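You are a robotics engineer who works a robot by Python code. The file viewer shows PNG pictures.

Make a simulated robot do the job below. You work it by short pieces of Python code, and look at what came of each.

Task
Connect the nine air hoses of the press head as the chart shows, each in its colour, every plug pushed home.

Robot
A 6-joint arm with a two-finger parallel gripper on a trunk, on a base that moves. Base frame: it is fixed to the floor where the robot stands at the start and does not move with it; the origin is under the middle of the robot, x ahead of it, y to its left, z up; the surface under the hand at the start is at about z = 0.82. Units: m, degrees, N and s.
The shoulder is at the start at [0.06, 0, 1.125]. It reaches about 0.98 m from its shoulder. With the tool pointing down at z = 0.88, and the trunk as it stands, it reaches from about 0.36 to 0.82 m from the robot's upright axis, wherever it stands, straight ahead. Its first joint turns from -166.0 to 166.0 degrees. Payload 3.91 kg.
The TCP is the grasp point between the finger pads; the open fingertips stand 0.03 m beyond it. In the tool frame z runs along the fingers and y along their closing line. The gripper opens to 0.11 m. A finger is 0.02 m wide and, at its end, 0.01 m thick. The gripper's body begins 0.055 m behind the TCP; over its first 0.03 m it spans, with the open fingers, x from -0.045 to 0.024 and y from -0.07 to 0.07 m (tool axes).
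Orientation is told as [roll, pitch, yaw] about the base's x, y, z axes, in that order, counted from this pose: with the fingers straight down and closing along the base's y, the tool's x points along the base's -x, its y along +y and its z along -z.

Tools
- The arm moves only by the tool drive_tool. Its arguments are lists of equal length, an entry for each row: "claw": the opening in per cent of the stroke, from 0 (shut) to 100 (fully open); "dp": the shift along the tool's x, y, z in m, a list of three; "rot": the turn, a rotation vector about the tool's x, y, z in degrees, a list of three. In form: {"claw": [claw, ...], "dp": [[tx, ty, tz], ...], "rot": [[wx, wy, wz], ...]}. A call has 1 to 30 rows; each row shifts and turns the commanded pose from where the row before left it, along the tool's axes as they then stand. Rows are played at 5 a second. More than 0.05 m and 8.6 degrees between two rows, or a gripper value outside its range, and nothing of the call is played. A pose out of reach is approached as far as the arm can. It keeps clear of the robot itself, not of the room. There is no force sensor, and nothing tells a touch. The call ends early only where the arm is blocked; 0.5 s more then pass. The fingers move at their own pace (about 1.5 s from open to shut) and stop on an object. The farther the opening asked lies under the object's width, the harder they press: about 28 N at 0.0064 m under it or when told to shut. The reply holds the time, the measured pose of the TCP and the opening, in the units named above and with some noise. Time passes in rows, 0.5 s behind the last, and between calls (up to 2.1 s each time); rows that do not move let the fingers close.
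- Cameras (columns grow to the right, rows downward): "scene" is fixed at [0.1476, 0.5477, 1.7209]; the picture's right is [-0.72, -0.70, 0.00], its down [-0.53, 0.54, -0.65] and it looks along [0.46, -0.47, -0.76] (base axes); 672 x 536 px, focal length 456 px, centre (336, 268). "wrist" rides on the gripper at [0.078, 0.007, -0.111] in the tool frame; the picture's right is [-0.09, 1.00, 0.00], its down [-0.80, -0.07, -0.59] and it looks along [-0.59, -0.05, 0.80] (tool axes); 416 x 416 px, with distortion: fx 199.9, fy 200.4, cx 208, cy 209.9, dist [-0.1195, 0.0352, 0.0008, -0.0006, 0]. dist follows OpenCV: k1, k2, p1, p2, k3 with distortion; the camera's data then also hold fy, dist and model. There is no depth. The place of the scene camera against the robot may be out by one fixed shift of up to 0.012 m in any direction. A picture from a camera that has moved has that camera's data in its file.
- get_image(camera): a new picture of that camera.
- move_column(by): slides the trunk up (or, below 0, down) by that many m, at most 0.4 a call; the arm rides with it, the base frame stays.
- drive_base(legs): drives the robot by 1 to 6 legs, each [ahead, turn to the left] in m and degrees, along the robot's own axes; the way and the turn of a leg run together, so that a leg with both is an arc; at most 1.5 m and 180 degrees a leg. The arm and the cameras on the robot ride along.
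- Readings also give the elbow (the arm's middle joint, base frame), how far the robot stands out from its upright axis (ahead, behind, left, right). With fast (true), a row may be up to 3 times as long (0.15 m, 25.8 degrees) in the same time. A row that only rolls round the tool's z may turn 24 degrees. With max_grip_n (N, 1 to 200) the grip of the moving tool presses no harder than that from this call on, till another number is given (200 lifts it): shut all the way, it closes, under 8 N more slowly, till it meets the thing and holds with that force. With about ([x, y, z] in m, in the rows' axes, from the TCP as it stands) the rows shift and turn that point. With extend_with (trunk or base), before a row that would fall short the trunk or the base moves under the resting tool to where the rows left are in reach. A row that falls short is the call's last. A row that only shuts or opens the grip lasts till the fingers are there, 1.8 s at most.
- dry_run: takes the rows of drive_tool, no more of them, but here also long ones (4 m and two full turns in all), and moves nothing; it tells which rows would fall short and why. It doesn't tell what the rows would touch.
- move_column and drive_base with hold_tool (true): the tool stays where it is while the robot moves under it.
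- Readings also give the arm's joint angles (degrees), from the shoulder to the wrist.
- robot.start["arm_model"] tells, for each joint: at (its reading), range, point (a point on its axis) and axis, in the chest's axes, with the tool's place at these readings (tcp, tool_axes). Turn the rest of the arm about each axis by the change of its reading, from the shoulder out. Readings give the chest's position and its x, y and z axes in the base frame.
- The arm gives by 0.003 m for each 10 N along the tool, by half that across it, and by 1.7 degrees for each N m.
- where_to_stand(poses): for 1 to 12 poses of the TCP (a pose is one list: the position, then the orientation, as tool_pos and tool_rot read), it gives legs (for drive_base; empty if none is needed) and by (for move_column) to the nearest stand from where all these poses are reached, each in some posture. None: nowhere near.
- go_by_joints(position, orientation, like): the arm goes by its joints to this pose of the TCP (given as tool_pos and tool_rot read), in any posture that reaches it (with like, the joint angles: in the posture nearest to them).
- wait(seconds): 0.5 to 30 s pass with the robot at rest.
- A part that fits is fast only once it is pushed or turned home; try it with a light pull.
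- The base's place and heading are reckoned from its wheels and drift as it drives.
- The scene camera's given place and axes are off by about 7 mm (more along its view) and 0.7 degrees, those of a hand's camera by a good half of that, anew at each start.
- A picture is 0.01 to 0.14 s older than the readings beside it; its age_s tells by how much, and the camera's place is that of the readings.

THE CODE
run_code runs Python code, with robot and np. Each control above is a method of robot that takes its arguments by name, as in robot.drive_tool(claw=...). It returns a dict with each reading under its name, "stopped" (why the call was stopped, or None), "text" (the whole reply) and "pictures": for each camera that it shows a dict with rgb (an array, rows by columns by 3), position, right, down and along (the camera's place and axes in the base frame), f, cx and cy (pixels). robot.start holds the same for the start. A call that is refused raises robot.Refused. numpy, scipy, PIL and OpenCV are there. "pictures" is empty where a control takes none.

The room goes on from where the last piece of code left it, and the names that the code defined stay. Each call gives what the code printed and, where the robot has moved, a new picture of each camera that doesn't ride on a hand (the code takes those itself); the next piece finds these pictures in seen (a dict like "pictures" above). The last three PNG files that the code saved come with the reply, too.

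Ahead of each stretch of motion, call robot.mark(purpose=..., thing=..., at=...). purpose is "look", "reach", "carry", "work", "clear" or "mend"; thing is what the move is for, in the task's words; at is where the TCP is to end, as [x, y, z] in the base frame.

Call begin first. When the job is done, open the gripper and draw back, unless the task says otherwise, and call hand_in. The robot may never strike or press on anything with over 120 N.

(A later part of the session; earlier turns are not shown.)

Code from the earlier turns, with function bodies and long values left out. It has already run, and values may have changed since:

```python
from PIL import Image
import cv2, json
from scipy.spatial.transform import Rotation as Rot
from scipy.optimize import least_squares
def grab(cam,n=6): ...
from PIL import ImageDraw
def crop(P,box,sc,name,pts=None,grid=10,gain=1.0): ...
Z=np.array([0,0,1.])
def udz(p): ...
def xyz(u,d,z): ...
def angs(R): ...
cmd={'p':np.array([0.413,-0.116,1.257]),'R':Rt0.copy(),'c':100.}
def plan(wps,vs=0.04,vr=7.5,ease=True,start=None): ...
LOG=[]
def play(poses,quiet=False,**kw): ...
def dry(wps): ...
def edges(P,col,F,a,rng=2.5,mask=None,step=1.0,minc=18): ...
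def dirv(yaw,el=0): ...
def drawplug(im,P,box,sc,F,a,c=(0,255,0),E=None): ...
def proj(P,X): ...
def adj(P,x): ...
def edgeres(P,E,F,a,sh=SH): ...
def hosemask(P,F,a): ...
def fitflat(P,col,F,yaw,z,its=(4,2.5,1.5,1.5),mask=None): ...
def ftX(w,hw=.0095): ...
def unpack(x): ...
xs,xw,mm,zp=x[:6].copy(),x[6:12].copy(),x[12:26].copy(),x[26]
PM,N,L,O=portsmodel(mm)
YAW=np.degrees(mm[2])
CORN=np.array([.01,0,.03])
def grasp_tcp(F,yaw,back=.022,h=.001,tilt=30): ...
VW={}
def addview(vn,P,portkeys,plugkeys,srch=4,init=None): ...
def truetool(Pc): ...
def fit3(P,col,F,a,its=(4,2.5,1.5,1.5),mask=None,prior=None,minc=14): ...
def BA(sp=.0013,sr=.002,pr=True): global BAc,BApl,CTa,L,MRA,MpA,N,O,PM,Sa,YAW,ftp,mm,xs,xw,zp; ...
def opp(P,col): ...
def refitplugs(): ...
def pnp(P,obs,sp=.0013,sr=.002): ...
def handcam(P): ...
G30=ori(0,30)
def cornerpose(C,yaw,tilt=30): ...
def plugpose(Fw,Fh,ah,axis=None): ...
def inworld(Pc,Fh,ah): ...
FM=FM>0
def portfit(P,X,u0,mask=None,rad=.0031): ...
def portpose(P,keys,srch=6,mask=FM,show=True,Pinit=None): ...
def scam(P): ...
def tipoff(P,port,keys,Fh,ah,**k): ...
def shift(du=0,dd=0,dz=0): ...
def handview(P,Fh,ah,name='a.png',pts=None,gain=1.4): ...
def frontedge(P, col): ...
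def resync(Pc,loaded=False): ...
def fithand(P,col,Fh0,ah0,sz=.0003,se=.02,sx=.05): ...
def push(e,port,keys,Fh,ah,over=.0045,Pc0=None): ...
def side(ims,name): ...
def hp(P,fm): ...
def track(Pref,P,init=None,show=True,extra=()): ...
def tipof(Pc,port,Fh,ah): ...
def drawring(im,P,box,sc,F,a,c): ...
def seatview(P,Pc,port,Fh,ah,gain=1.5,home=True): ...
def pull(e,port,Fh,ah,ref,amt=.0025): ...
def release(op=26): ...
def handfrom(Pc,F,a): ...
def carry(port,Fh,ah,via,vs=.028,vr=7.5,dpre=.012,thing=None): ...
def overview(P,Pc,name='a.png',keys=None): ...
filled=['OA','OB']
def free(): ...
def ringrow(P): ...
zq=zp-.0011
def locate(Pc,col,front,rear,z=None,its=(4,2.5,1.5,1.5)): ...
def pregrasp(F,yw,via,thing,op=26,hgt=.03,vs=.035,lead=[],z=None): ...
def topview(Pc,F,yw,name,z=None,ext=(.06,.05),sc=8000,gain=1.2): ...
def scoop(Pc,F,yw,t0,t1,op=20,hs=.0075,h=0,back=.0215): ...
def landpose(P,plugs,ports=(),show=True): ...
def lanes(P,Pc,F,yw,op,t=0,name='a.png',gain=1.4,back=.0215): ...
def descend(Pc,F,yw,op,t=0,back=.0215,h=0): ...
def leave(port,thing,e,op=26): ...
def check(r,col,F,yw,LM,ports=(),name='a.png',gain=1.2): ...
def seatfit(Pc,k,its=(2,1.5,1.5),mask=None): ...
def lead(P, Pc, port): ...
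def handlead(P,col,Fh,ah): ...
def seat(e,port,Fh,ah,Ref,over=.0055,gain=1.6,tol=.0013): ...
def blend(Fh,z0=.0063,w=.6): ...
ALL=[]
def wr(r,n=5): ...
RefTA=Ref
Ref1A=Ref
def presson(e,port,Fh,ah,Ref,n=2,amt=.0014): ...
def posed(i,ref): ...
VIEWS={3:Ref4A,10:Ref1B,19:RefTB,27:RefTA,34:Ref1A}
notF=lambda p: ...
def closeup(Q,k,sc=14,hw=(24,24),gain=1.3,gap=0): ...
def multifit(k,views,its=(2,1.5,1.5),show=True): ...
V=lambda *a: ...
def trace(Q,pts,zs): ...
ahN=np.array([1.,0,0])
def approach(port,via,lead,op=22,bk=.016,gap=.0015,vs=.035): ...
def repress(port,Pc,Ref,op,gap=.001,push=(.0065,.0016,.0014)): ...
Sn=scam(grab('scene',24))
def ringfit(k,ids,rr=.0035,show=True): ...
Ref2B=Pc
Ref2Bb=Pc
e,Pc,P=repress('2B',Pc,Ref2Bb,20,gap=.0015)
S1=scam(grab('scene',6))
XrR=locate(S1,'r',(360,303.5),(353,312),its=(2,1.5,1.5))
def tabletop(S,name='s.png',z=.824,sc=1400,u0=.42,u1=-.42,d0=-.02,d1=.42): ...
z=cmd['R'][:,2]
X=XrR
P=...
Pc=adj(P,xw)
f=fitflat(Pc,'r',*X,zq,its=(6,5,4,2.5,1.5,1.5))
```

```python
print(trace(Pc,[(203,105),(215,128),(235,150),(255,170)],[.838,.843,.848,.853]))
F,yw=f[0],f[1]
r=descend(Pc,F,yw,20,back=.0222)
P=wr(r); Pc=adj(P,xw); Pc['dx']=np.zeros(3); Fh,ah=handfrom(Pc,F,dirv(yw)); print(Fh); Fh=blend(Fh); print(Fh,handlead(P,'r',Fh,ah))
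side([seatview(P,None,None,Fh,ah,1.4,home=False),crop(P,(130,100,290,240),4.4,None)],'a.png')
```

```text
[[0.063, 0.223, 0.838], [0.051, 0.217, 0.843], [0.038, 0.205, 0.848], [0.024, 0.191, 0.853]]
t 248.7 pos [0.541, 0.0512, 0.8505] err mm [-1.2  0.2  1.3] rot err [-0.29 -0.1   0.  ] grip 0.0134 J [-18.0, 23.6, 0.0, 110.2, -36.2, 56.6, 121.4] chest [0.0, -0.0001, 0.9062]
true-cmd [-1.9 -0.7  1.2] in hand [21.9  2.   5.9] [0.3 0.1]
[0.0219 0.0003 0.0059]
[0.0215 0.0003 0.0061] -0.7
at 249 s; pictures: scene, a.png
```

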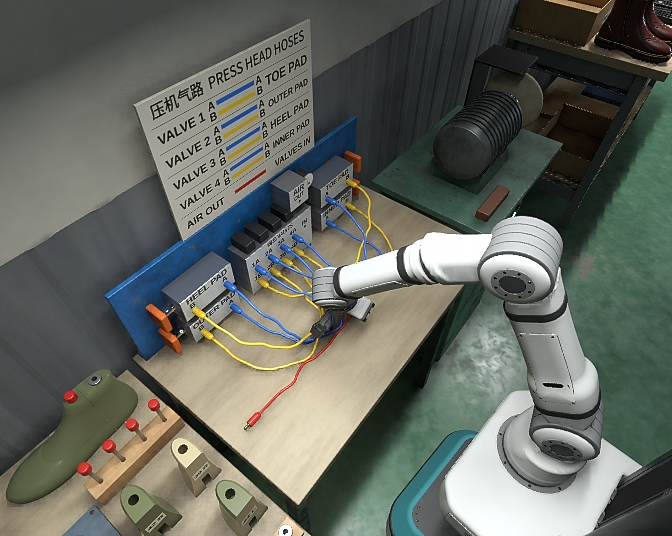

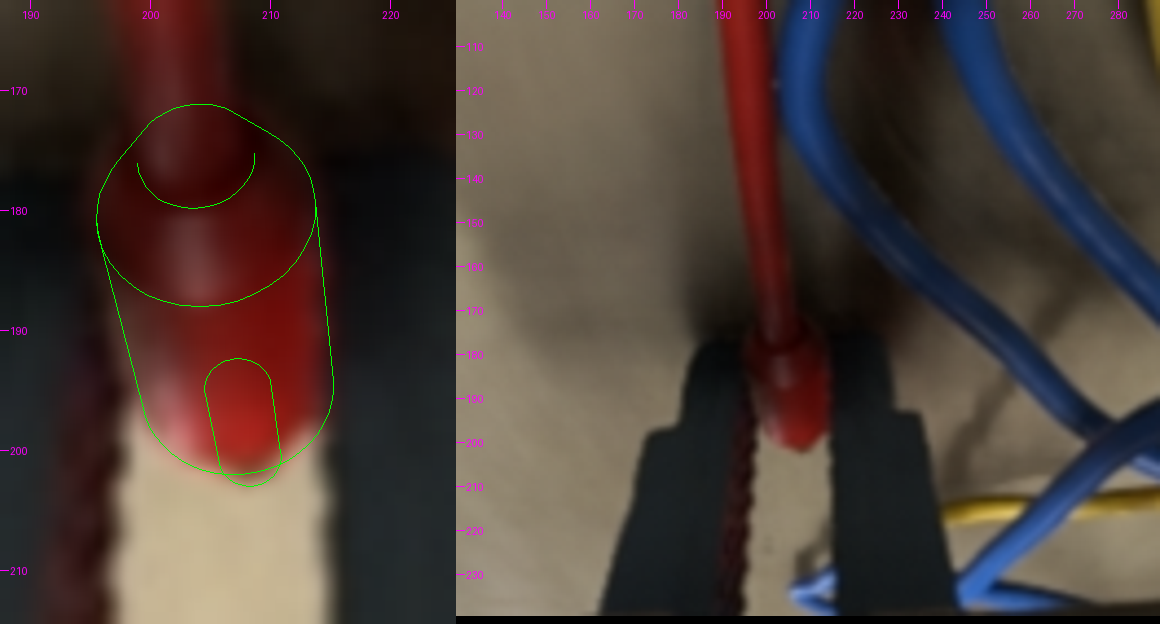

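```python
Fh=np.array([.0207,.0003,.0061]); print(handlead(P,'r',Fh,ah), udz(PM['AIR']), udz(PM['IN']))
cmd['p']=truetool(Pc)[0]-Z*.0005
P=carry('IN',Fh,ah,[(-.022,.255,.828,-84),(-.11,.305,.845,-68),(-.175,.285,.905,-46),(-.13,.175,.962,-16),(-.091,.088,.942,-1)],thing="red hose plug",vs=.033)
Pc=track(RefTA,P,init=np.zeros(3)); e_=tipof(Pc,'IN',Fh,ah)
Pc2=track(Ref1A,P,init=np.zeros(3)); e_=tipof(Pc2,'IN',Fh,ah)
crop(P,(0,0,416,330),3.0,'a.png',grid=20,pts=proj(Pc,np.array([PM[k] for k in PM])))
print(handlead(P,'r',Fh,ah))
```

```text
-0.3 [-0.0749  0.      1.    ] [-0.0881  0.      0.9059]
t 252.9 pos [0.7298, -0.0179, 0.9303] err mm [ 3.2  2.  -0.6] rot err [-0.41  0.13  0.26] grip 0.0134 J [3.1, 28.0, 0.0, 88.8, 8.8, 33.9, -15.4] chest [0.0003, -0.0001, 0.9062]
track dx [-0.   0.5  0.9] rms 0.037 {'2A': 236, '2B': 17, '3A': 955, '3B': 236, '4A': 665, '4B': 464, 'IN': 479, 'IA': 439, 'IB': 340, 'TB': 851}
tip-port u,d,z mm [ 0.64 10.12 -0.63] axis [-0.3 -0.2]
track dx [-0.4  0.7  0.3] rms 0.047 {'1A': 280, '1B': 41, '2A': 381, '2B': 327, '3A': 897, '3B': 498, '4A': 696, '4B': 315, 'IN': 486, 'IA': 85}
tip-port u,d,z mm [ 1.07 10.25 -0.75] axis [-0.3 -0. ]
-0.5
at 253 s; pictures: scene, a.png
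```

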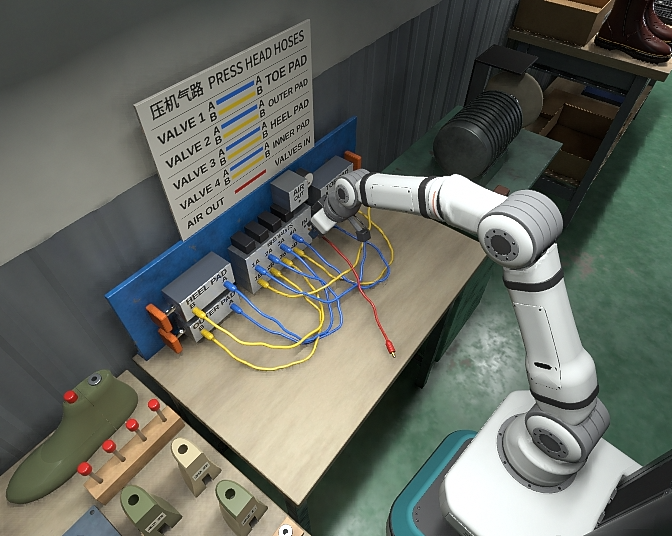

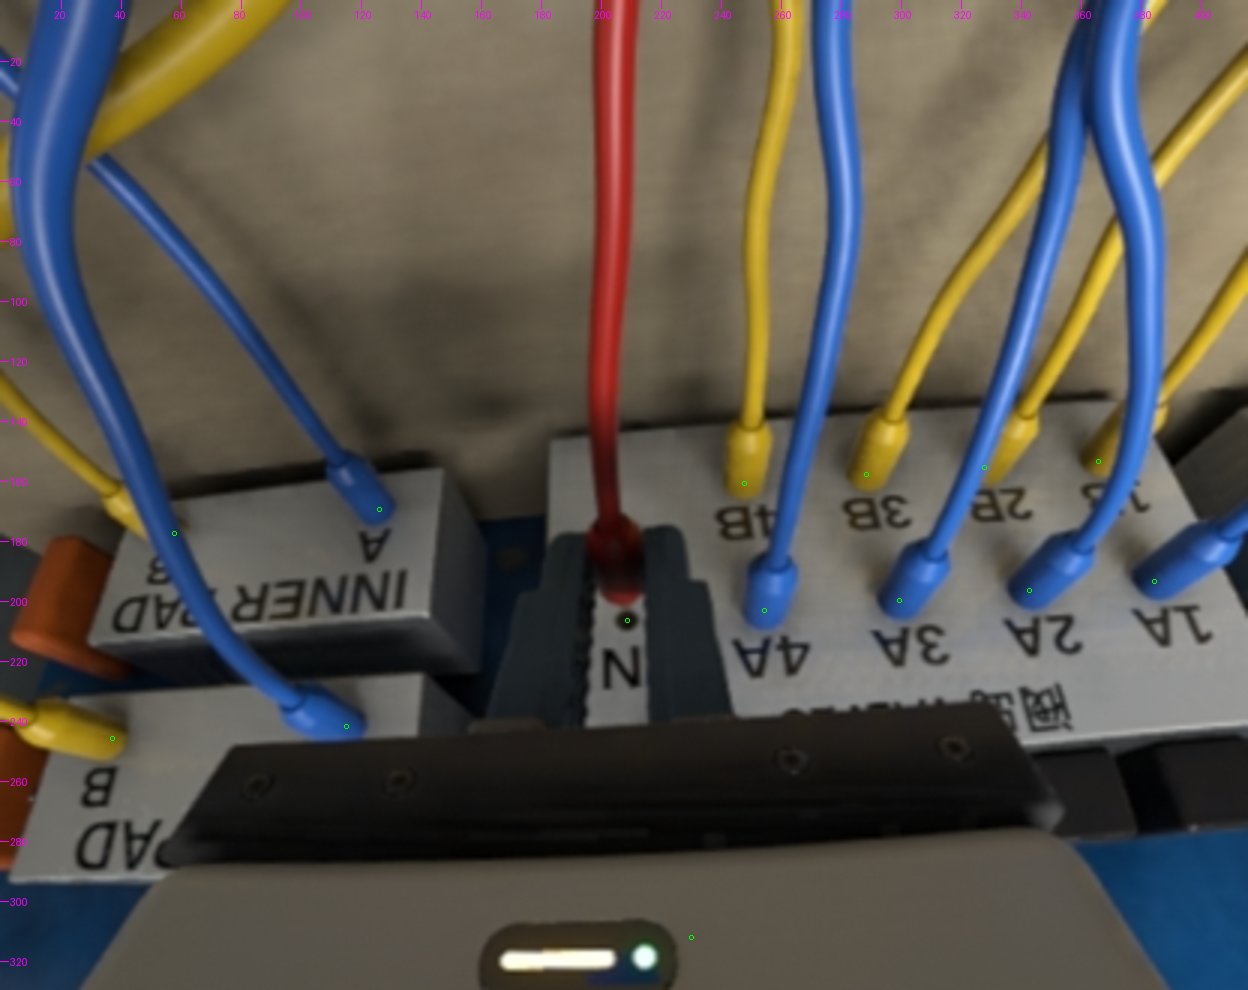

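```python
PIN=P; PcIN=Pc; PcIN2=Pc2
S1=scam(grab('scene',8)); crop(S1,(340,300,420,380),10,'s.png',grid=10)
X=locate(S1,'r',(392,352),(387,343),its=(2,1.5,1.5))
# own kinematics from the arm model
AM=robot.start['arm_model']; JI=[0,1,3,4,5,6]
def fk(q):
    T=np.eye(4)
    for j in range(7):
        if j==2: continue
        a=np.array(AM['axis'][j],float); a/=np.linalg.norm(a); p=np.array(AM['point'][j]); Rj=Rot.from_rotvec(a*np.radians(q[j]-AM['at'][j])).as_matrix(); M=np.eye(4); M[:3,:3]=Rj; M[:3,3]=p-Rj@p; T=T@M
    return T[:3,:3]@np.array(AM['tcp'])+T[:3,3]+np.array([0,0,.9062]),T[:3,:3]@np.array(AM['tool_axes']).T
def ik(p,R,q0):
    def res(x):
        q=np.array(q0,float); q[JI]=x; a,B=fk(q); return np.r_[(a-p)*100,Rot.from_matrix(R.T@B).as_rotvec()*20]
    o=least_squares(res,np.array(q0,float)[JI]); q=np.array(q0,float); q[JI]=o.x; return q,o.cost
q=LOG[-1][1]['joint angles']; print(fk(q)[0],LOG[-1][1]['tool_pos'])
q0=[-15,18,0,119,38,54,-124]
for yw_ in (120,135,150,160,170,180,190):
    g,R=grasp_tcp(X[0]+N*.015,np.radians(YAW+yw_),back=.0215,h=0); q0,c=ik(g,R,q0); print(yw_,q0.round(0),round(c,5))
```

```text
r [0.0387 0.3579 0.8252] yaw 143.3 res 0.25 30
[ 0.7293 -0.0188  0.9312] [0.7298, -0.0179, 0.9303]
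120 [   4.   19.    0.  119.   25.   65. -146.] 0.0
135 [   1.   21.    0.  115.   19.   70. -153.] 0.0
150 [  -3.   23.    0.  111.   13.   73. -161.] 0.0
160 [  -5.   24.    0.  110.    9.   75. -166.] 0.0
170 [  -8.   25.    0.  108.    6.   76. -172.] 0.0
180 [ -10.   25.    0.  108.    2.   77. -177.] 0.0
190 [ -13.   25.    0.  108.   -2.   77. -183.] 0.0
at 253 s; pictures: s.png
```

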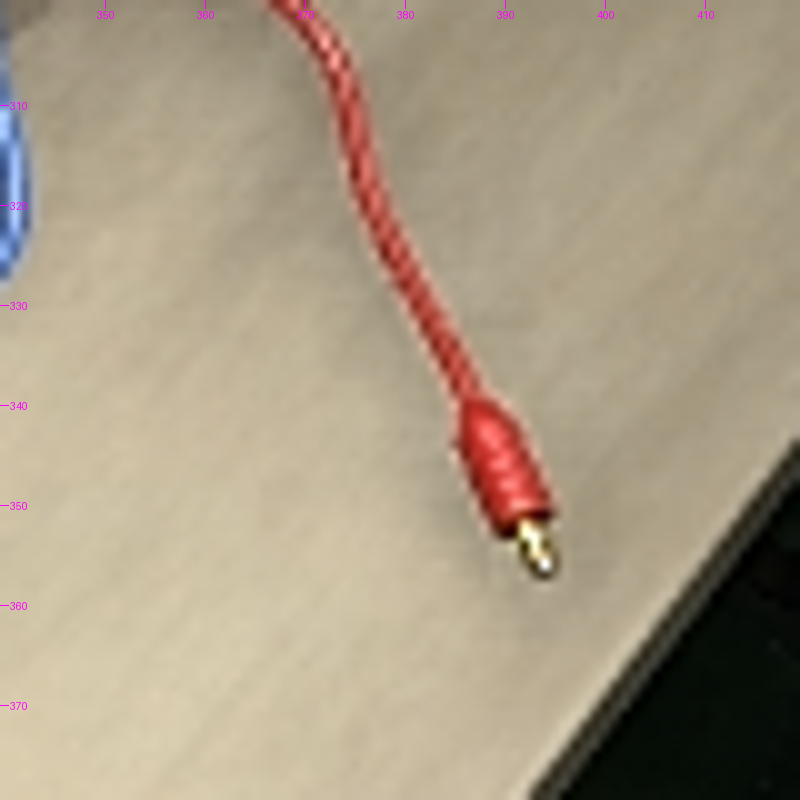

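```python
P=PIN
pf=portfit(PcIN,PM['IN'],proj(PcIN,PM['IN']),FM); print(pf,proj(PcIN,PM['IN']),proj(PcIN2,PM['IN']))
obs=[(PM['IN'],pf[0],.08)]+[(PM[k],(proj(PcIN,PM[k])+proj(PcIN2,PM[k]))/2,.3) for k in ('1A','3A','4B','IA')]
Pc=pnp(P,obs,sp=.0016); Pc['ob']={}; print(Pc['dx'],Pc['res']); Ref=RefIN=Pc; e=tipof(Pc,'IN',Fh,ah)
e,Pc,P=seat(e,'IN',Fh,ah,Ref,over=.0065)
```

```text
(array([208.4992, 206.3291]), np.float64(1.1283545657625464), np.float64(0.10077091344826909), np.float64(90.02923547576529)) [208.6775 206.2415] [208.2545 206.4161]
[-0.0003  0.0005  0.0004] [[ 0.0009  0.0055]
 [-0.0176 -0.0167]
 [ 0.0188 -0.0064]
 [ 0.0209 -0.0337]
 [-0.0188 -0.0218]]
tip-port u,d,z mm [ 0.82 10.19 -0.71] axis [-0.3 -0. ]
tip-port u,d,z mm [-1.58  3.6   0.22] axis [-0.3  0. ]
tip-port u,d,z mm [ 0.58  2.35 -0.11] axis [-0.3  0. ]
tip-port u,d,z mm [  0.11 -13.98  -0.07] axis [-0.2 -0.9]
pushed: commanded d -19.5 measured -14.0 lead px 0.7 grip 0.0134
tip-port u,d,z mm [  0.12 -13.99  -0.07] axis [-0.2 -1. ]
pressed on: gained mm 0.01 lead px 0.7
track dx [ 0.6 -0.7  0.1] rms 0.03 {'1A': 489, '1B': 251, '2A': 1007, '2B': 333, '3A': 1045, '3B': 548, '4A': 746, '4B': 530, 'IN': 206, 'IA': 939, 'IB': 93, 'TA': 30, 'TB': 604}
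tip-port u,d,z mm [  0.14 -13.95   0.09] axis [-0.3  0.5]
pulled: commanded d -11.0 measured -13.9 grip 0.0134 chest [0.0008, 0.0011, 0.9065]
seated and held: True
at 257 s; pictures: scene, a.png
```

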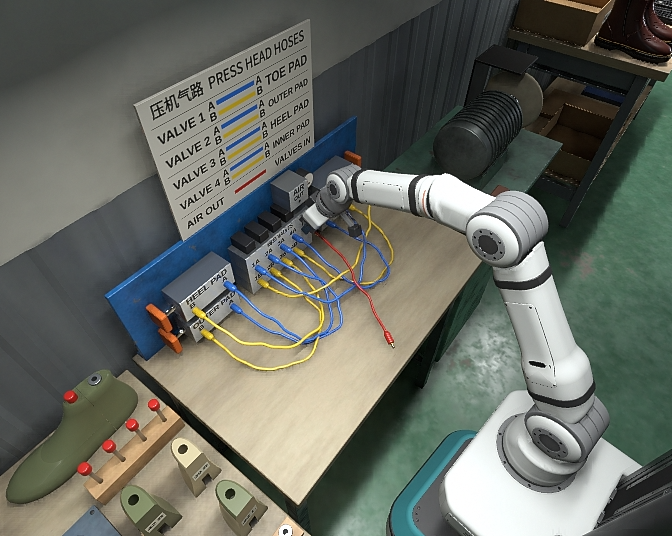

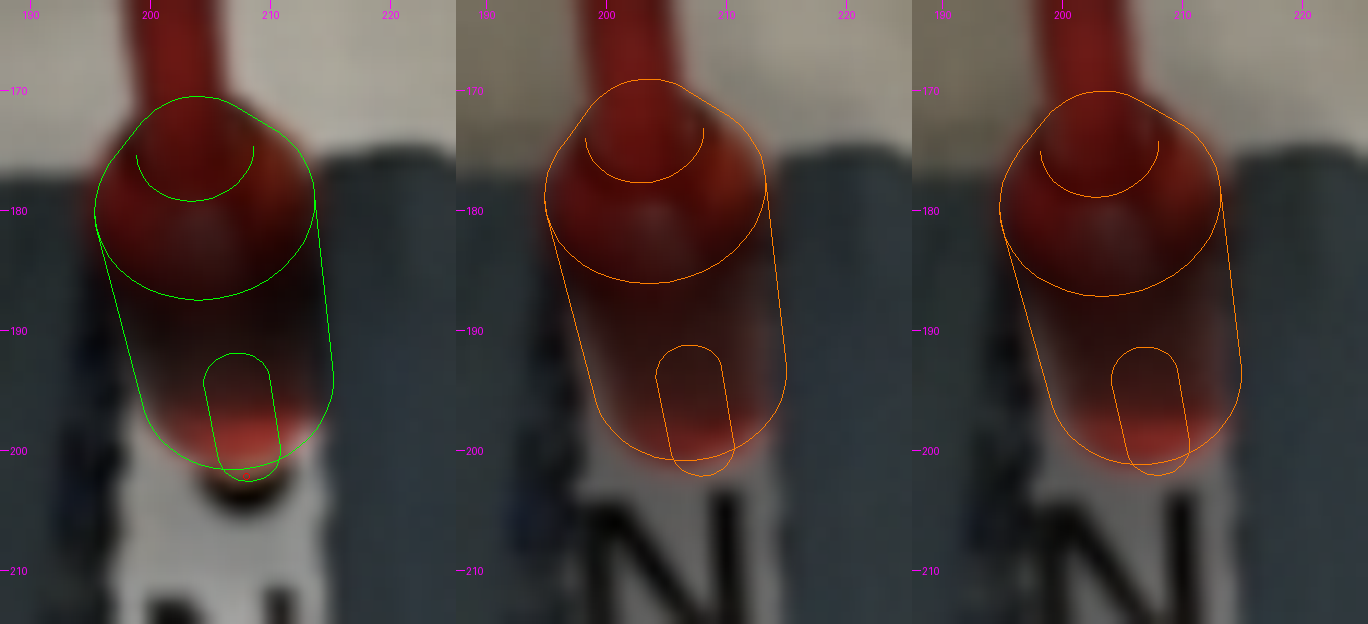

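```python
filled.append('IN'); eIN=e
S1=scam(grab('scene',10)); 
X=locate(S1,'r',(391.5,342),(386.5,333.5),its=(2,1.5,1.5))
F3,a3,E3,rs=fit3(S1,'r',X[0],dirv(X[1]),its=(1.5,1.5),prior=lambda x:[(x[2]-zq)/.001]); print(udz(F3),np.degrees(np.arctan2(a3[1],a3[0]))-YAW,np.degrees(np.arcsin(a3[2])),rs)
box=np.array([360,305,410,360]); im=crop(S1,tuple(box),14,None); drawplug(im,S1,box,14,X[0],dirv(X[1])); im.save('s.png')
g,R=grasp_tcp(*X,back=.0215,h=0)
wp=[(*cornerpose(xyz(-.088,.085,.955),YAW+5),26),(*cornerpose(xyz(-.06,.2,.965),YAW+65),26),(*cornerpose(xyz(-.005,.295,.90),YAW+128),26),(g+Z*.025,R,26),(g,R,26)]
dry(wp)
q0=LOG[-1][1]['joint angles']
for p_,R_,c_ in plan(wp,vs=.04)[::2]:
    q0,c=ik(p_,R_,q0); print(udz(p_).round(3),q0.round(0))
```

```text
r [0.0196 0.3432 0.8252] yaw 147.7 res 0.16 29
[0.0199 0.3434 0.8252] 149.72848330327588 -6.12774068342499 0.16168069688103717
every row is in reach
[-0.089  0.043  0.945] [  3.  28.   0.  86.   9.  36. -16.]
[-0.087  0.105  0.988] [  6.  18.   0.  95.  15.  40. -29.]
[-0.081  0.142  0.993] [  8.  15.   0.  99.  26.  45. -52.]
[-0.076  0.164  0.995] [ 11.  14.   0.  99.  31.  52. -71.]
[-0.071  0.184  0.996] [ 12.  14.   0.  99.  33.  60. -86.]
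[-0.065  0.205  0.996] [ 13.  15.   0.  98.  32.  68. -99.]
[-0.055  0.227  0.99 ] [  13.   15.    0.   98.   31.   75. -111.]
[-0.041  0.248  0.977] [  11.   16.    0.   99.   28.   79. -122.]
[-0.026  0.267  0.958] [   9.   17.    0.  101.   24.   81. -133.]
[-0.012  0.287  0.936] [   6.   18.    0.  104.   20.   82. -144.]
[-0.001  0.308  0.909] [   2.   19.    0.  107.   15.   81. -155.]
[0.005 0.32  0.859] [   0.   22.    0.  111.   13.   75. -161.]
at 257 s; pictures: scene, s.png
```

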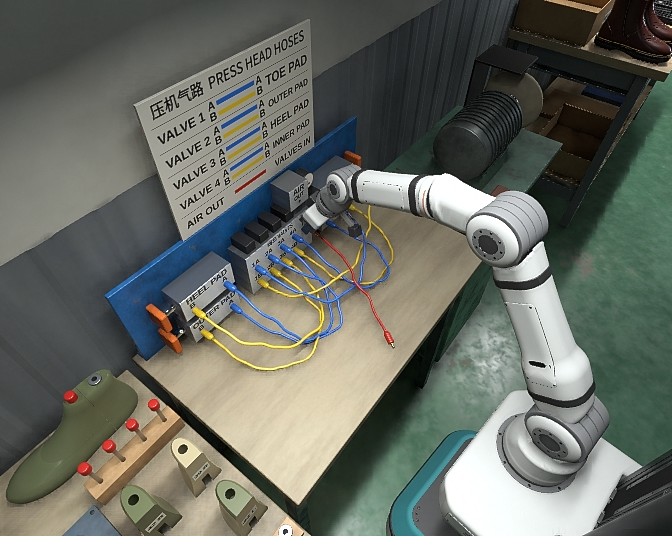

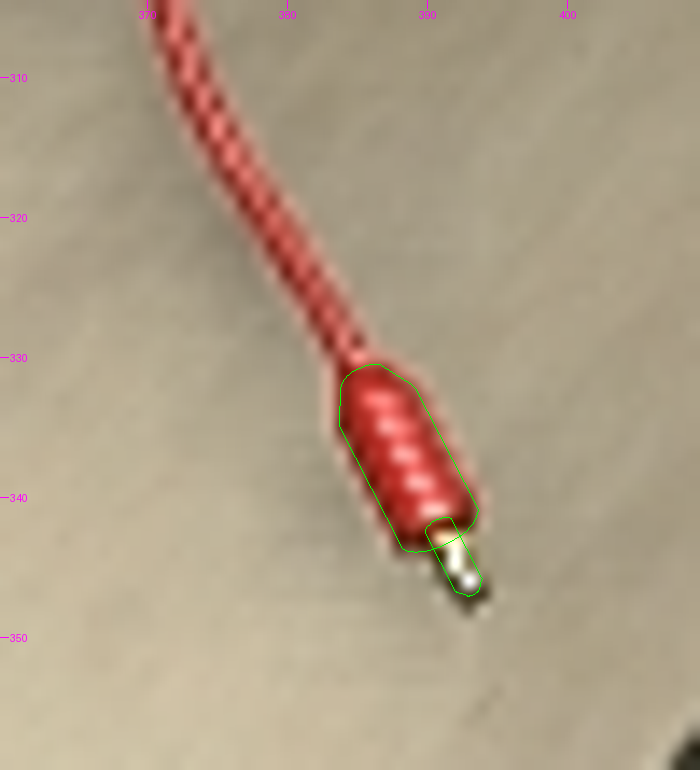

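```python
up=leave('IN','red plug',eIN)
P=pregrasp(*X,[(-.088,.085,.955,5),(-.06,.2,.965,65),(-.005,.295,.90,128)],"free plug of the red hose",op=26,hgt=.022,lead=[(up,cmd['R'],26)],vs=.04)
Pc=adj(P,xw); Pc['dx']=np.zeros(3)
f=fitflat(Pc,'r',*X,zq,its=(7,5,4,2.5,1.5,1.5)); print(udz(f[0]),np.degrees(f[1])-YAW,f[3],len(f[2]))
print(((truetool(Pc)[0]-cmd['p'])*1e3).round(1),angs(truetool(Pc)[1])-angs(cmd['R']))
F3,a3,E3,rs=fit3(Pc,'r',f[0],dirv(f[1]),its=(2,1.5,1.5),prior=lambda x:[(x[2]-zq)/.0003]); print(udz(F3),np.degrees(np.arctan2(a3[1],a3[0]))-YAW,np.degrees(np.arcsin(a3[2])),rs)
lanes(P,Pc,f[0],f[1],26)
```

```text
t 262.8 pos [0.4522, 0.0402, 0.8729] err mm [ 2.1 -1.9  1.7] rot err [-0.1  -0.1  -0.43] grip 0.0283 J [0.5, 21.1, 0.0, 110.0, 13.0, 76.6, -160.9] chest [0.001, 0.0012, 0.9055]
[0.0226 0.3498 0.8252] 151.72017853348646 0.592891752884637 68
[ 1.1 -1.6  1.4] [-0.1065  0.0392 -0.2207]
[0.0214 0.3478 0.8252] 149.77773215265387 -12.150031917978605 0.2286707923586953
at 263 s; pictures: scene, a.png
```

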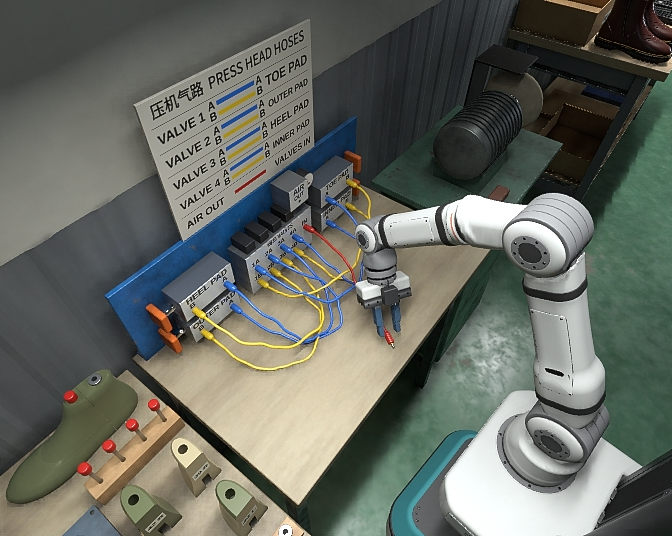

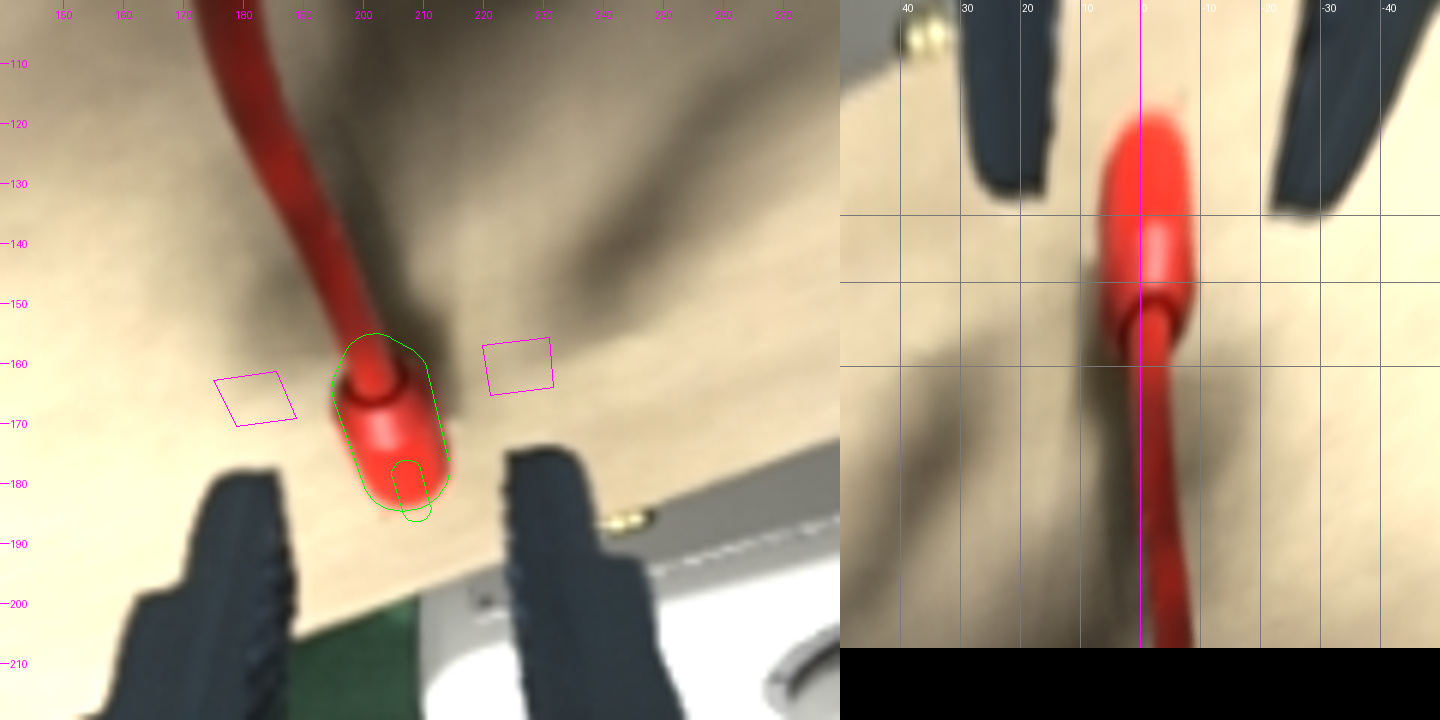

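```python
S1=scam(grab('scene',12)); P=grab('wrist',8); Pc=adj(P,xw); Pc['dx']=np.zeros(3); Ppre=Pc
def ringpts(Q,F,a,rr=.0035):
    C=F-a*.03; v=Q['position']-C; v=v-(v@a)*a; v/=np.linalg.norm(v); w=np.cross(a,v); th=np.radians(np.linspace(-62,62,25)); return C+rr*(np.cos(th)[:,None]*v+np.sin(th)[:,None]*w)
def fitN(views,col,F,a,zs=.0004,its=(2,1.5,1.5),offs=(0,1.0),masks=None):
    x=np.r_[F,np.arctan2(a[1],a[0]),np.arcsin(a[2])]; n=len(views)
    for rg in its:
        Es=[]
        for j,Q in enumerate(views):
            hm=hosemask(Q,x[:3],dirv(*x[3:5])); Es.append(edges(Q,col,x[:3],dirv(*x[3:5]),rg,(lambda p:hm(p) and (masks is None or masks[j] is None or masks[j](p)))))
        def fun(y):
            out=[]
            for j,(Q,E) in enumerate(zip(views,Es)):
                o=y[5+3*j:8+3*j]; E2=E.copy(); E2[:,:2]+=o[:2]; out+=[edgeres(Q,E2,y[:3],dirv(*y[3:5]))-o[2],o[:2]*.3/max(offs[j],1e-3),[o[2]/.5]]
            return np.r_[np.concatenate(out),(y[2]-zq)*.3/zs]
        o=least_squares(fun,np.r_[x[:5],np.zeros(3*n)],x_scale=[.001]*3+[.05]*2+[.3]*3*n,loss='soft_l1',f_scale=.3); x=o.x
    print(udz(x[:3]),'yaw',round(np.degrees(x[3])-YAW,1),'pitch',round(np.degrees(x[4]),1),x[5:].round(2),[len(E) for E in Es],round(np.std(o.fun),2)); return x[:3],dirv(*x[3:5])
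Fa,aa=fitN([Pc,S1],'r',F3,a3); fitN([Pc,S1],'r',F3,a3,zs=.005,offs=(0,.3)); fitN([Pc],'r',F3,a3)
box=np.array([180,145,230,195]); im=crop(P,tuple(box),12,None,gain=.9); drawplug(im,Pc,box,12,Fa,aa)
box2=np.array([370,320,405,355]); im2=crop(S1,tuple(box2),17,None); drawplug(im2,S1,box2,17,Fa,aa); side([im,im2],'a.png')
```

```text
[0.0213 0.3477 0.8253] yaw 149.9 pitch -12.1 [-0.   -0.    0.06  1.27  1.13 -0.22] [60, 28] 0.23
[0.0199 0.3459 0.8269] yaw 149.9 pitch -12.3 [-0.   -0.    0.2   0.99 -0.01 -0.2 ] [62, 29] 0.27
[0.0214 0.3479 0.8252] yaw 149.9 pitch -11.9 [0.   0.   0.05] [60] 0.21
at 263 s; pictures: a.png
```

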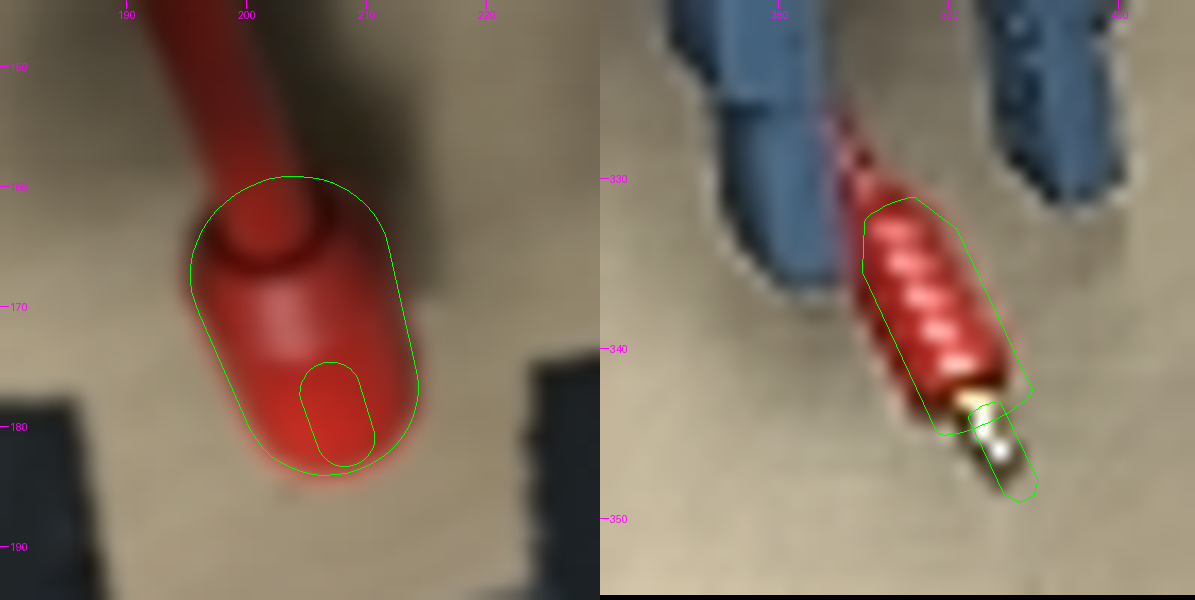

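```python
def gpose(F,a,Fh):
    Rg=Rot.from_euler('z',np.arctan2(a[1],a[0])).as_matrix()@Rot.from_euler('y',-np.arcsin(a[2])).as_matrix(); R=Rg@G30; return F-Rg@Fh-R@CORN,R
FhG=np.array([.0222,.0003,.0066])
cmd['p']=truetool(Pc)[0]; g,R=gpose(Fa,aa,FhG); print(angs(R)); 
r=play(plan([(g-R[:,2]*.010+Z*.002,R,26)],vs=.012,vr=6.5,ease=False)); P=wr(r,8); Pc=adj(P,xw); Pc['dx']=np.zeros(3); Pmid=Pc
Fb,ab=fitN([Pc],'r',Fa,aa,its=(4,2.5,1.5,1.5)); fitN([Pc,Ppre],'r',Fb,ab,offs=(0,.7),zs=.003)
print(((truetool(Pc)[0]-cmd['p'])*1e3).round(1),angs(truetool(Pc)[1])-angs(cmd['R']))
box=np.array([170,150,240,215]); im=crop(P,tuple(box),11,None,gain=1); drawplug(im,Pc,box,11,Fb,ab); im.save('a.png')
```

```text
[156.4452  17.8812   0.    ]
t 263.7 pos [0.4445, 0.0475, 0.8668] err mm [0.4 2.3 0.1] rot err [-0.11  0.32 -0.19] grip 0.0283 J [-2.6, 15.3, 0.0, 116.8, 9.1, 64.4, -158.8] chest [0.0014, 0.0012, 0.9055]
[0.0223 0.348  0.8253] yaw 150.1 pitch -10.3 [-0.   -0.    0.05] [70] 0.31
[0.0219 0.3475 0.8257] yaw 149.9 pitch -11.3 [ 0.   -0.    0.05 -0.76  0.29  0.1 ] [69, 60] 0.31
[-0.5  1.6  0.7] [-0.2475  0.1751 -0.2179]
at 264 s; pictures: scene, a.png
```

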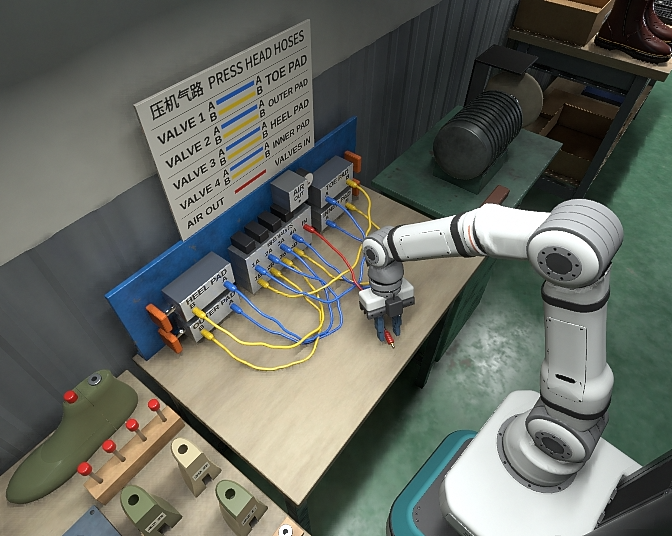

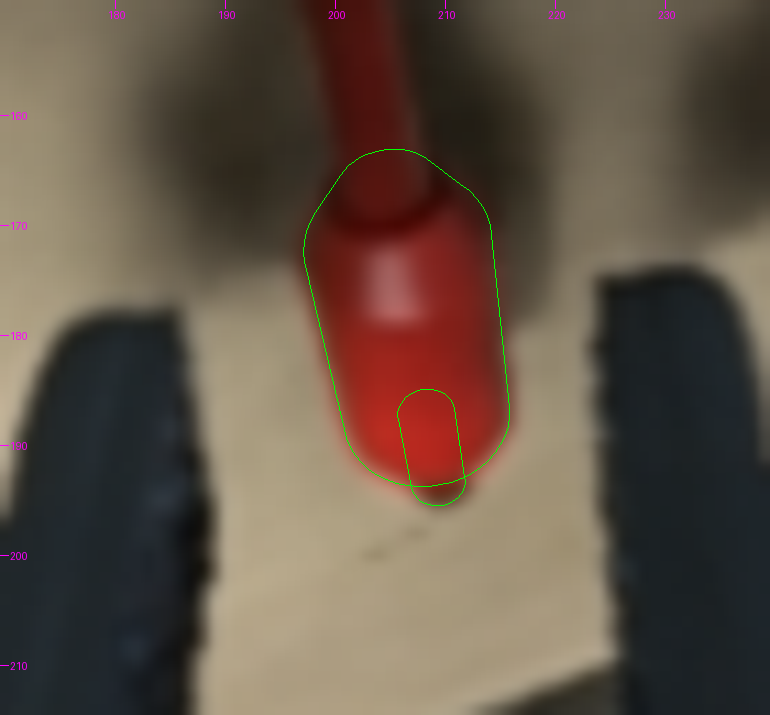

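```python
ab2=dirv(np.radians(YAW+150),np.radians(-11)); Fb2=Fb-ab2*.0003
pt=truetool(Pc)[0]; cmd['p']=pt; g,R=gpose(Fb2,ab2,FhG)
r=play([(g+(pt-g)*.45,R,26),(g+(pt-g)*.1,R,26),(g,R,26),(g,R,0)])
P=wr(r,8); Pc=adj(P,xw); Pc['dx']=np.zeros(3); Fh,ah=handfrom(Pc,Fb2,ab2); print(Fh,ah,handlead(P,'r',Fh,ah))
Pfirst=[Q for Q in ALL if abs(Q['read']['time_s']-248.7)<.1][0]
side([seatview(P,None,None,Fh,ah,1.4,home=False),seatview(Pfirst,None,None,np.array([.0207,.0003,.0061]),ahN,1.6,home=False)],'a.png')
```

```text
t 265.2 pos [0.443, 0.0448, 0.854] err mm [ 1.3 -2.3 -0.7] rot err [-0.16  0.1  -0.28] grip 0.0135 J [-2.4, 16.9, 0.0, 117.3, 9.5, 63.3, -159.7] chest [0.0011, 0.0012, 0.9055]
true-cmd [ 1.6  0.5 -1.5] in hand [23.2  1.5  8.4] [0.2 0.1]
[0.0232 0.0003 0.0084] [1.     0.     0.0016] -0.5
at 265 s; pictures: scene, a.png
```

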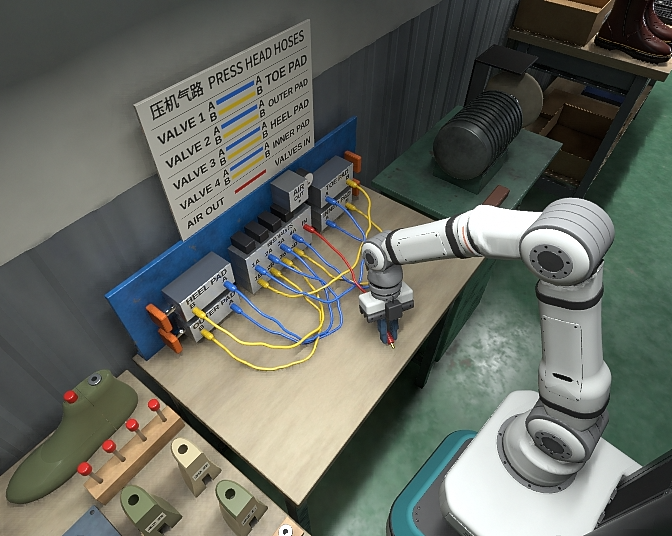

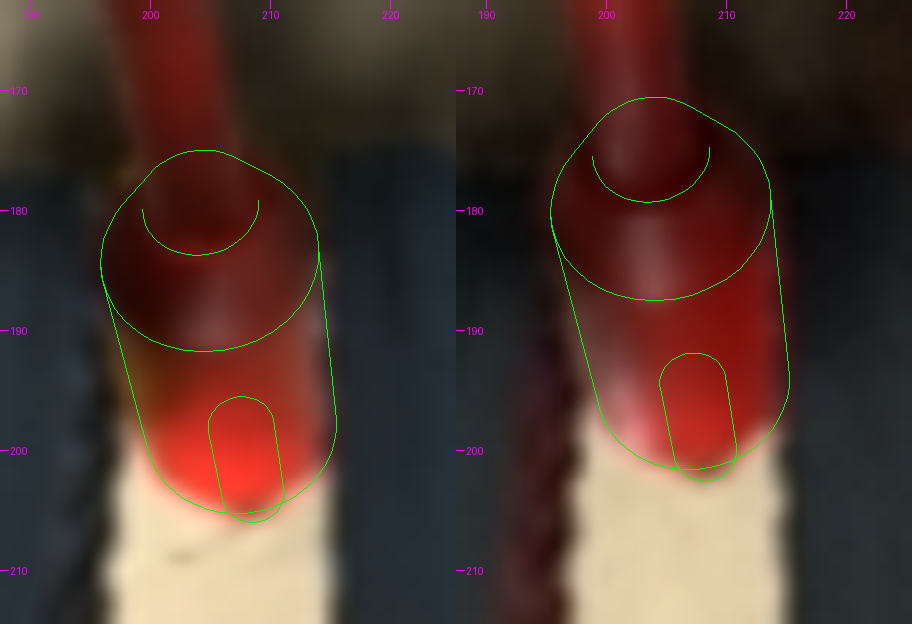

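```python
Fh=np.array([.0230,.0003,.0082]); ah=np.array([1,0,.025]); ah/=np.linalg.norm(ah)
cmd['p']=truetool(Pc)[0]
via=[(.02,.295,.865,135),(.05,.215,.945,92),(.015,.14,.992,47),(-.055,.095,.997,12)]
pe,Re=plugpose(PM['AIR']-N*.028,Fh,ah)
dry([(*cornerpose(xyz(*v[:3]),YAW+v[3]),0) for v in via]+[(pe,Re,0),(pe+N*.035,Re,0)])
P=carry('AIR',Fh,ah,via,thing="red hose plug",vs=.033,dpre=.015)
PA=P
PcA=track(RefIN,P,init=np.zeros(3)); e_=tipof(PcA,'AIR',Fh,ah)
PcA2=track(RefTA,P,init=np.zeros(3)); e_=tipof(PcA2,'AIR',Fh,ah)
crop(P,(0,0,416,330),3.0,'a.png',grid=20,pts=proj(PcA,np.array([PM[k] for k in PM])))
print(handlead(P,'r',Fh,ah))
```

```text
every row is in reach
t 270.4 pos [0.718, -0.0116, 1.0233] err mm [-2.4 -4.3 -0.2] rot err [-0.12  0.33  0.09] grip 0.0135 J [2.4, 23.2, 0.0, 81.2, 6.0, 47.2, -11.7] chest [0.001, 0.0012, 0.9055]
track dx [ 0.2 -1.1 -0.9] rms 0.041 {'1A': 839, '2A': 871, '2B': 74, '3A': 888, '3B': 282, '4A': 645, '4B': 209, 'IN': 25, 'IA': 769, 'IB': 312, 'TA': 24, 'TB': 716}
tip-port u,d,z mm [-3.33 18.88  0.09] axis [-0.1  0.4]
track dx [ 0.6 -0.7 -0.8] rms 0.035 {'2A': 202, '2B': 45, '3A': 863, '3B': 71, '4A': 908, '4B': 203, 'IN': 470, 'IA': 367, 'IB': 567, 'TA': 281, 'TB': 714}
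tip-port u,d,z mm [-3.31 18.59 -0.03] axis [-0.1  0.3]
-0.2
at 270 s; pictures: scene, a.png
```

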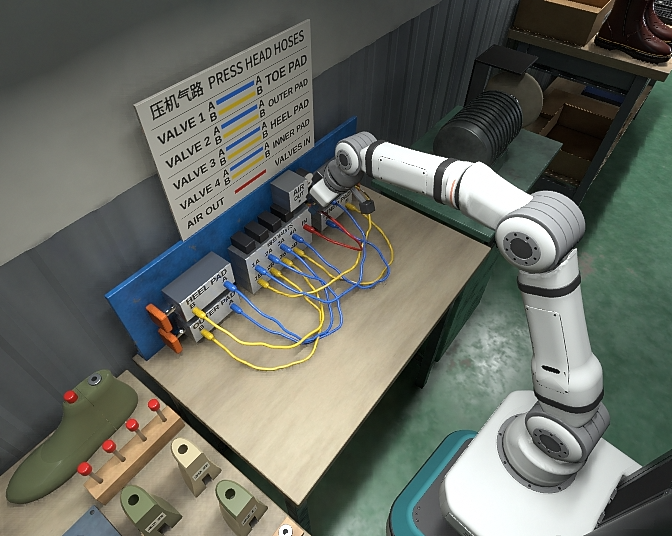

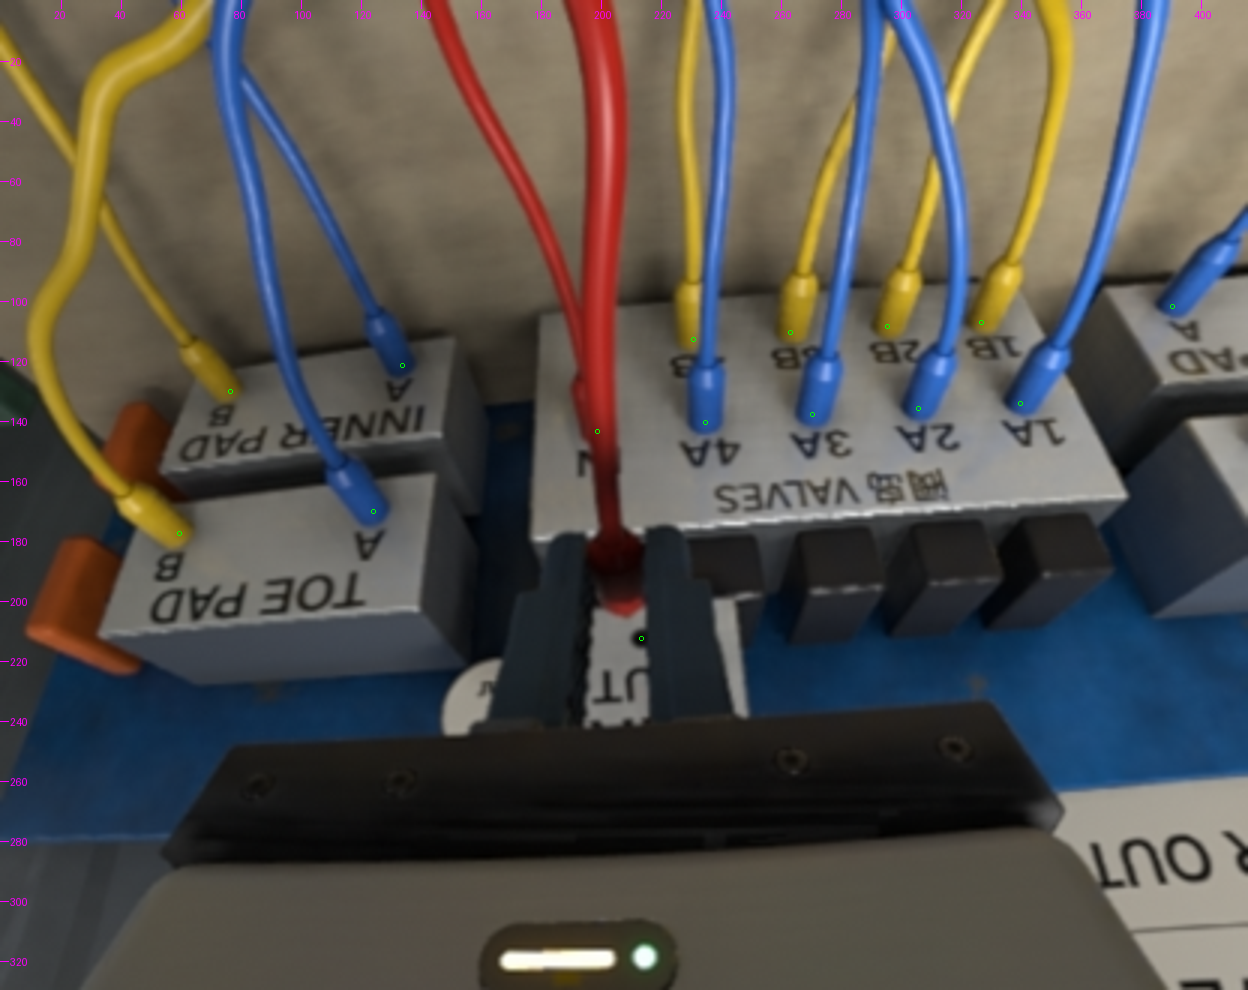

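```python
P=PA
pf=portfit(PcA,PM['AIR'],proj(PcA,PM['AIR']),FM); print(pf,proj(PcA,PM['AIR']),proj(PcA2,PM['AIR']))
S0=VW['S']; print({k:(np.array(v[:2] if len(np.shape(v))==1 else v[0])-proj(Sn,PM[k])).round(2).tolist() for k,v in S0['ports'].items()})
print({k:('AIR' in v['ports']) for k,v in VW.items() if isinstance(v,dict) and 'ports' in v})
S1=scam(grab('scene',12))
Fw,aw=inworld(PcA,Fh,ah)
box2=np.array([290,185,340,225]); im2=crop(S1,tuple(box2),14,None); drawplug(im2,S1,box2,14,Fw,aw)
side([seatview(P,PcA,'AIR',Fh,ah,1.8,home=False),im2],'a.png')
```

```text
(array([213.2808, 212.4336]), np.float64(1.0460234511752473), np.float64(0.01746427055087687), np.float64(116.13287989939452)) [213.4662 212.2375] [213.4455 212.2622]
{'HB': [-0.02, -0.01], 'HA': [-0.0, 0.07], 'OB': [0.0, -0.07], 'OA': [-0.05, -0.01], '1A': [0.06, 0.01], '1B': [-0.09, 0.01], '2A': [0.08, -0.0], '2B': [0.06, -0.13], '3A': [0.04, 0.05], '3B': [-0.18, 0.07], '4A': [-0.01, -0.02], '4B': [0.07, -0.09], 'IN': [0.01, 0.04], 'AIR': [0.02, 0.09], 'TA': [-0.03, 0.04], 'TB': [-0.04, 0.14], 'IA': [0.01, -0.03], 'IB': [-0.05, -0.02]}
{'S': True, 'W0': False, 'W1': True, 'W2': False, 'W3': False, 'W4': False, 'W6': False, 'W7': False, 'W8': False, 'W15': False, 'W20': False, 'W25': False, 'W27': False, 'W28': False}
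at 270 s; pictures: a.png
```

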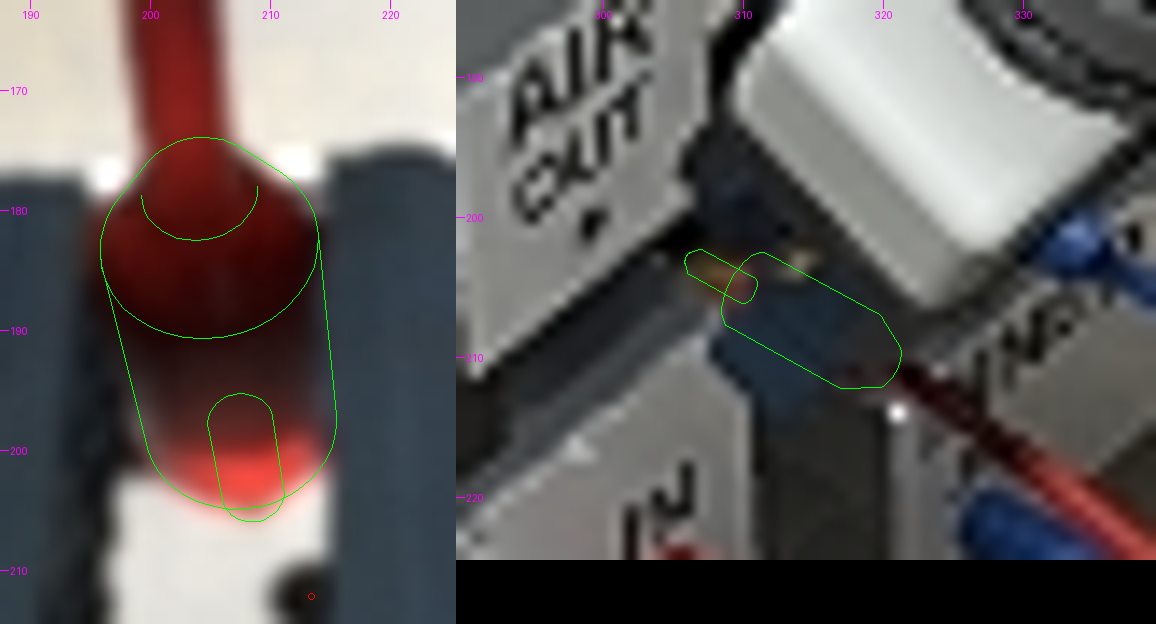

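```python
obs=[(PM['AIR'],pf[0],.08)]+[(PM[k],(proj(PcA,PM[k])+proj(PcA2,PM[k]))/2,.3) for k in ('1A','3A','4B','IA','TB')]
Pc=pnp(PA,obs,sp=.0016); Pc['ob']={}; Ref=RefAIR=Pc; Fh=np.array([.0233,.0003,.0080]); e=tipof(Pc,'AIR',Fh,ah)
e,Pc,P=seat(e,'AIR',Fh,ah,Ref,over=.0065)
```

```text
tip-port u,d,z mm [-3.15 18.41 -0.36] axis [-0.1  0.4]
tip-port u,d,z mm [0.62 2.   0.42] axis [-0.1  0.3]
tip-port u,d,z mm [  0.33 -13.95   0.03] axis [-0.2 -0.5]
pushed: commanded d -19.5 measured -13.9 lead px 0.8 grip 0.0135
tip-port u,d,z mm [  0.34 -13.95   0.03] axis [-0.2 -0.5]
pressed on: gained mm 0.0 lead px 0.8
track dx [-0.  -0.1 -0.6] rms 0.022 {'1A': 887, '1B': 254, '2A': 898, '2B': 279, '3A': 911, '3B': 329, '4A': 979, '4B': 10, 'IN': 307, 'OA': 239, 'IA': 769, 'IB': 522, 'TA': 884, 'TB': 714, 'AIR': 67}
tip-port u,d,z mm [  0.32 -13.99   0.14] axis [-0.2  0.7]
pulled: commanded d -10.9 measured -14.0 grip 0.0135 chest [0.0017, 0.0001, 0.9059]
seated and held: True
at 274 s; pictures: scene, a.png
```

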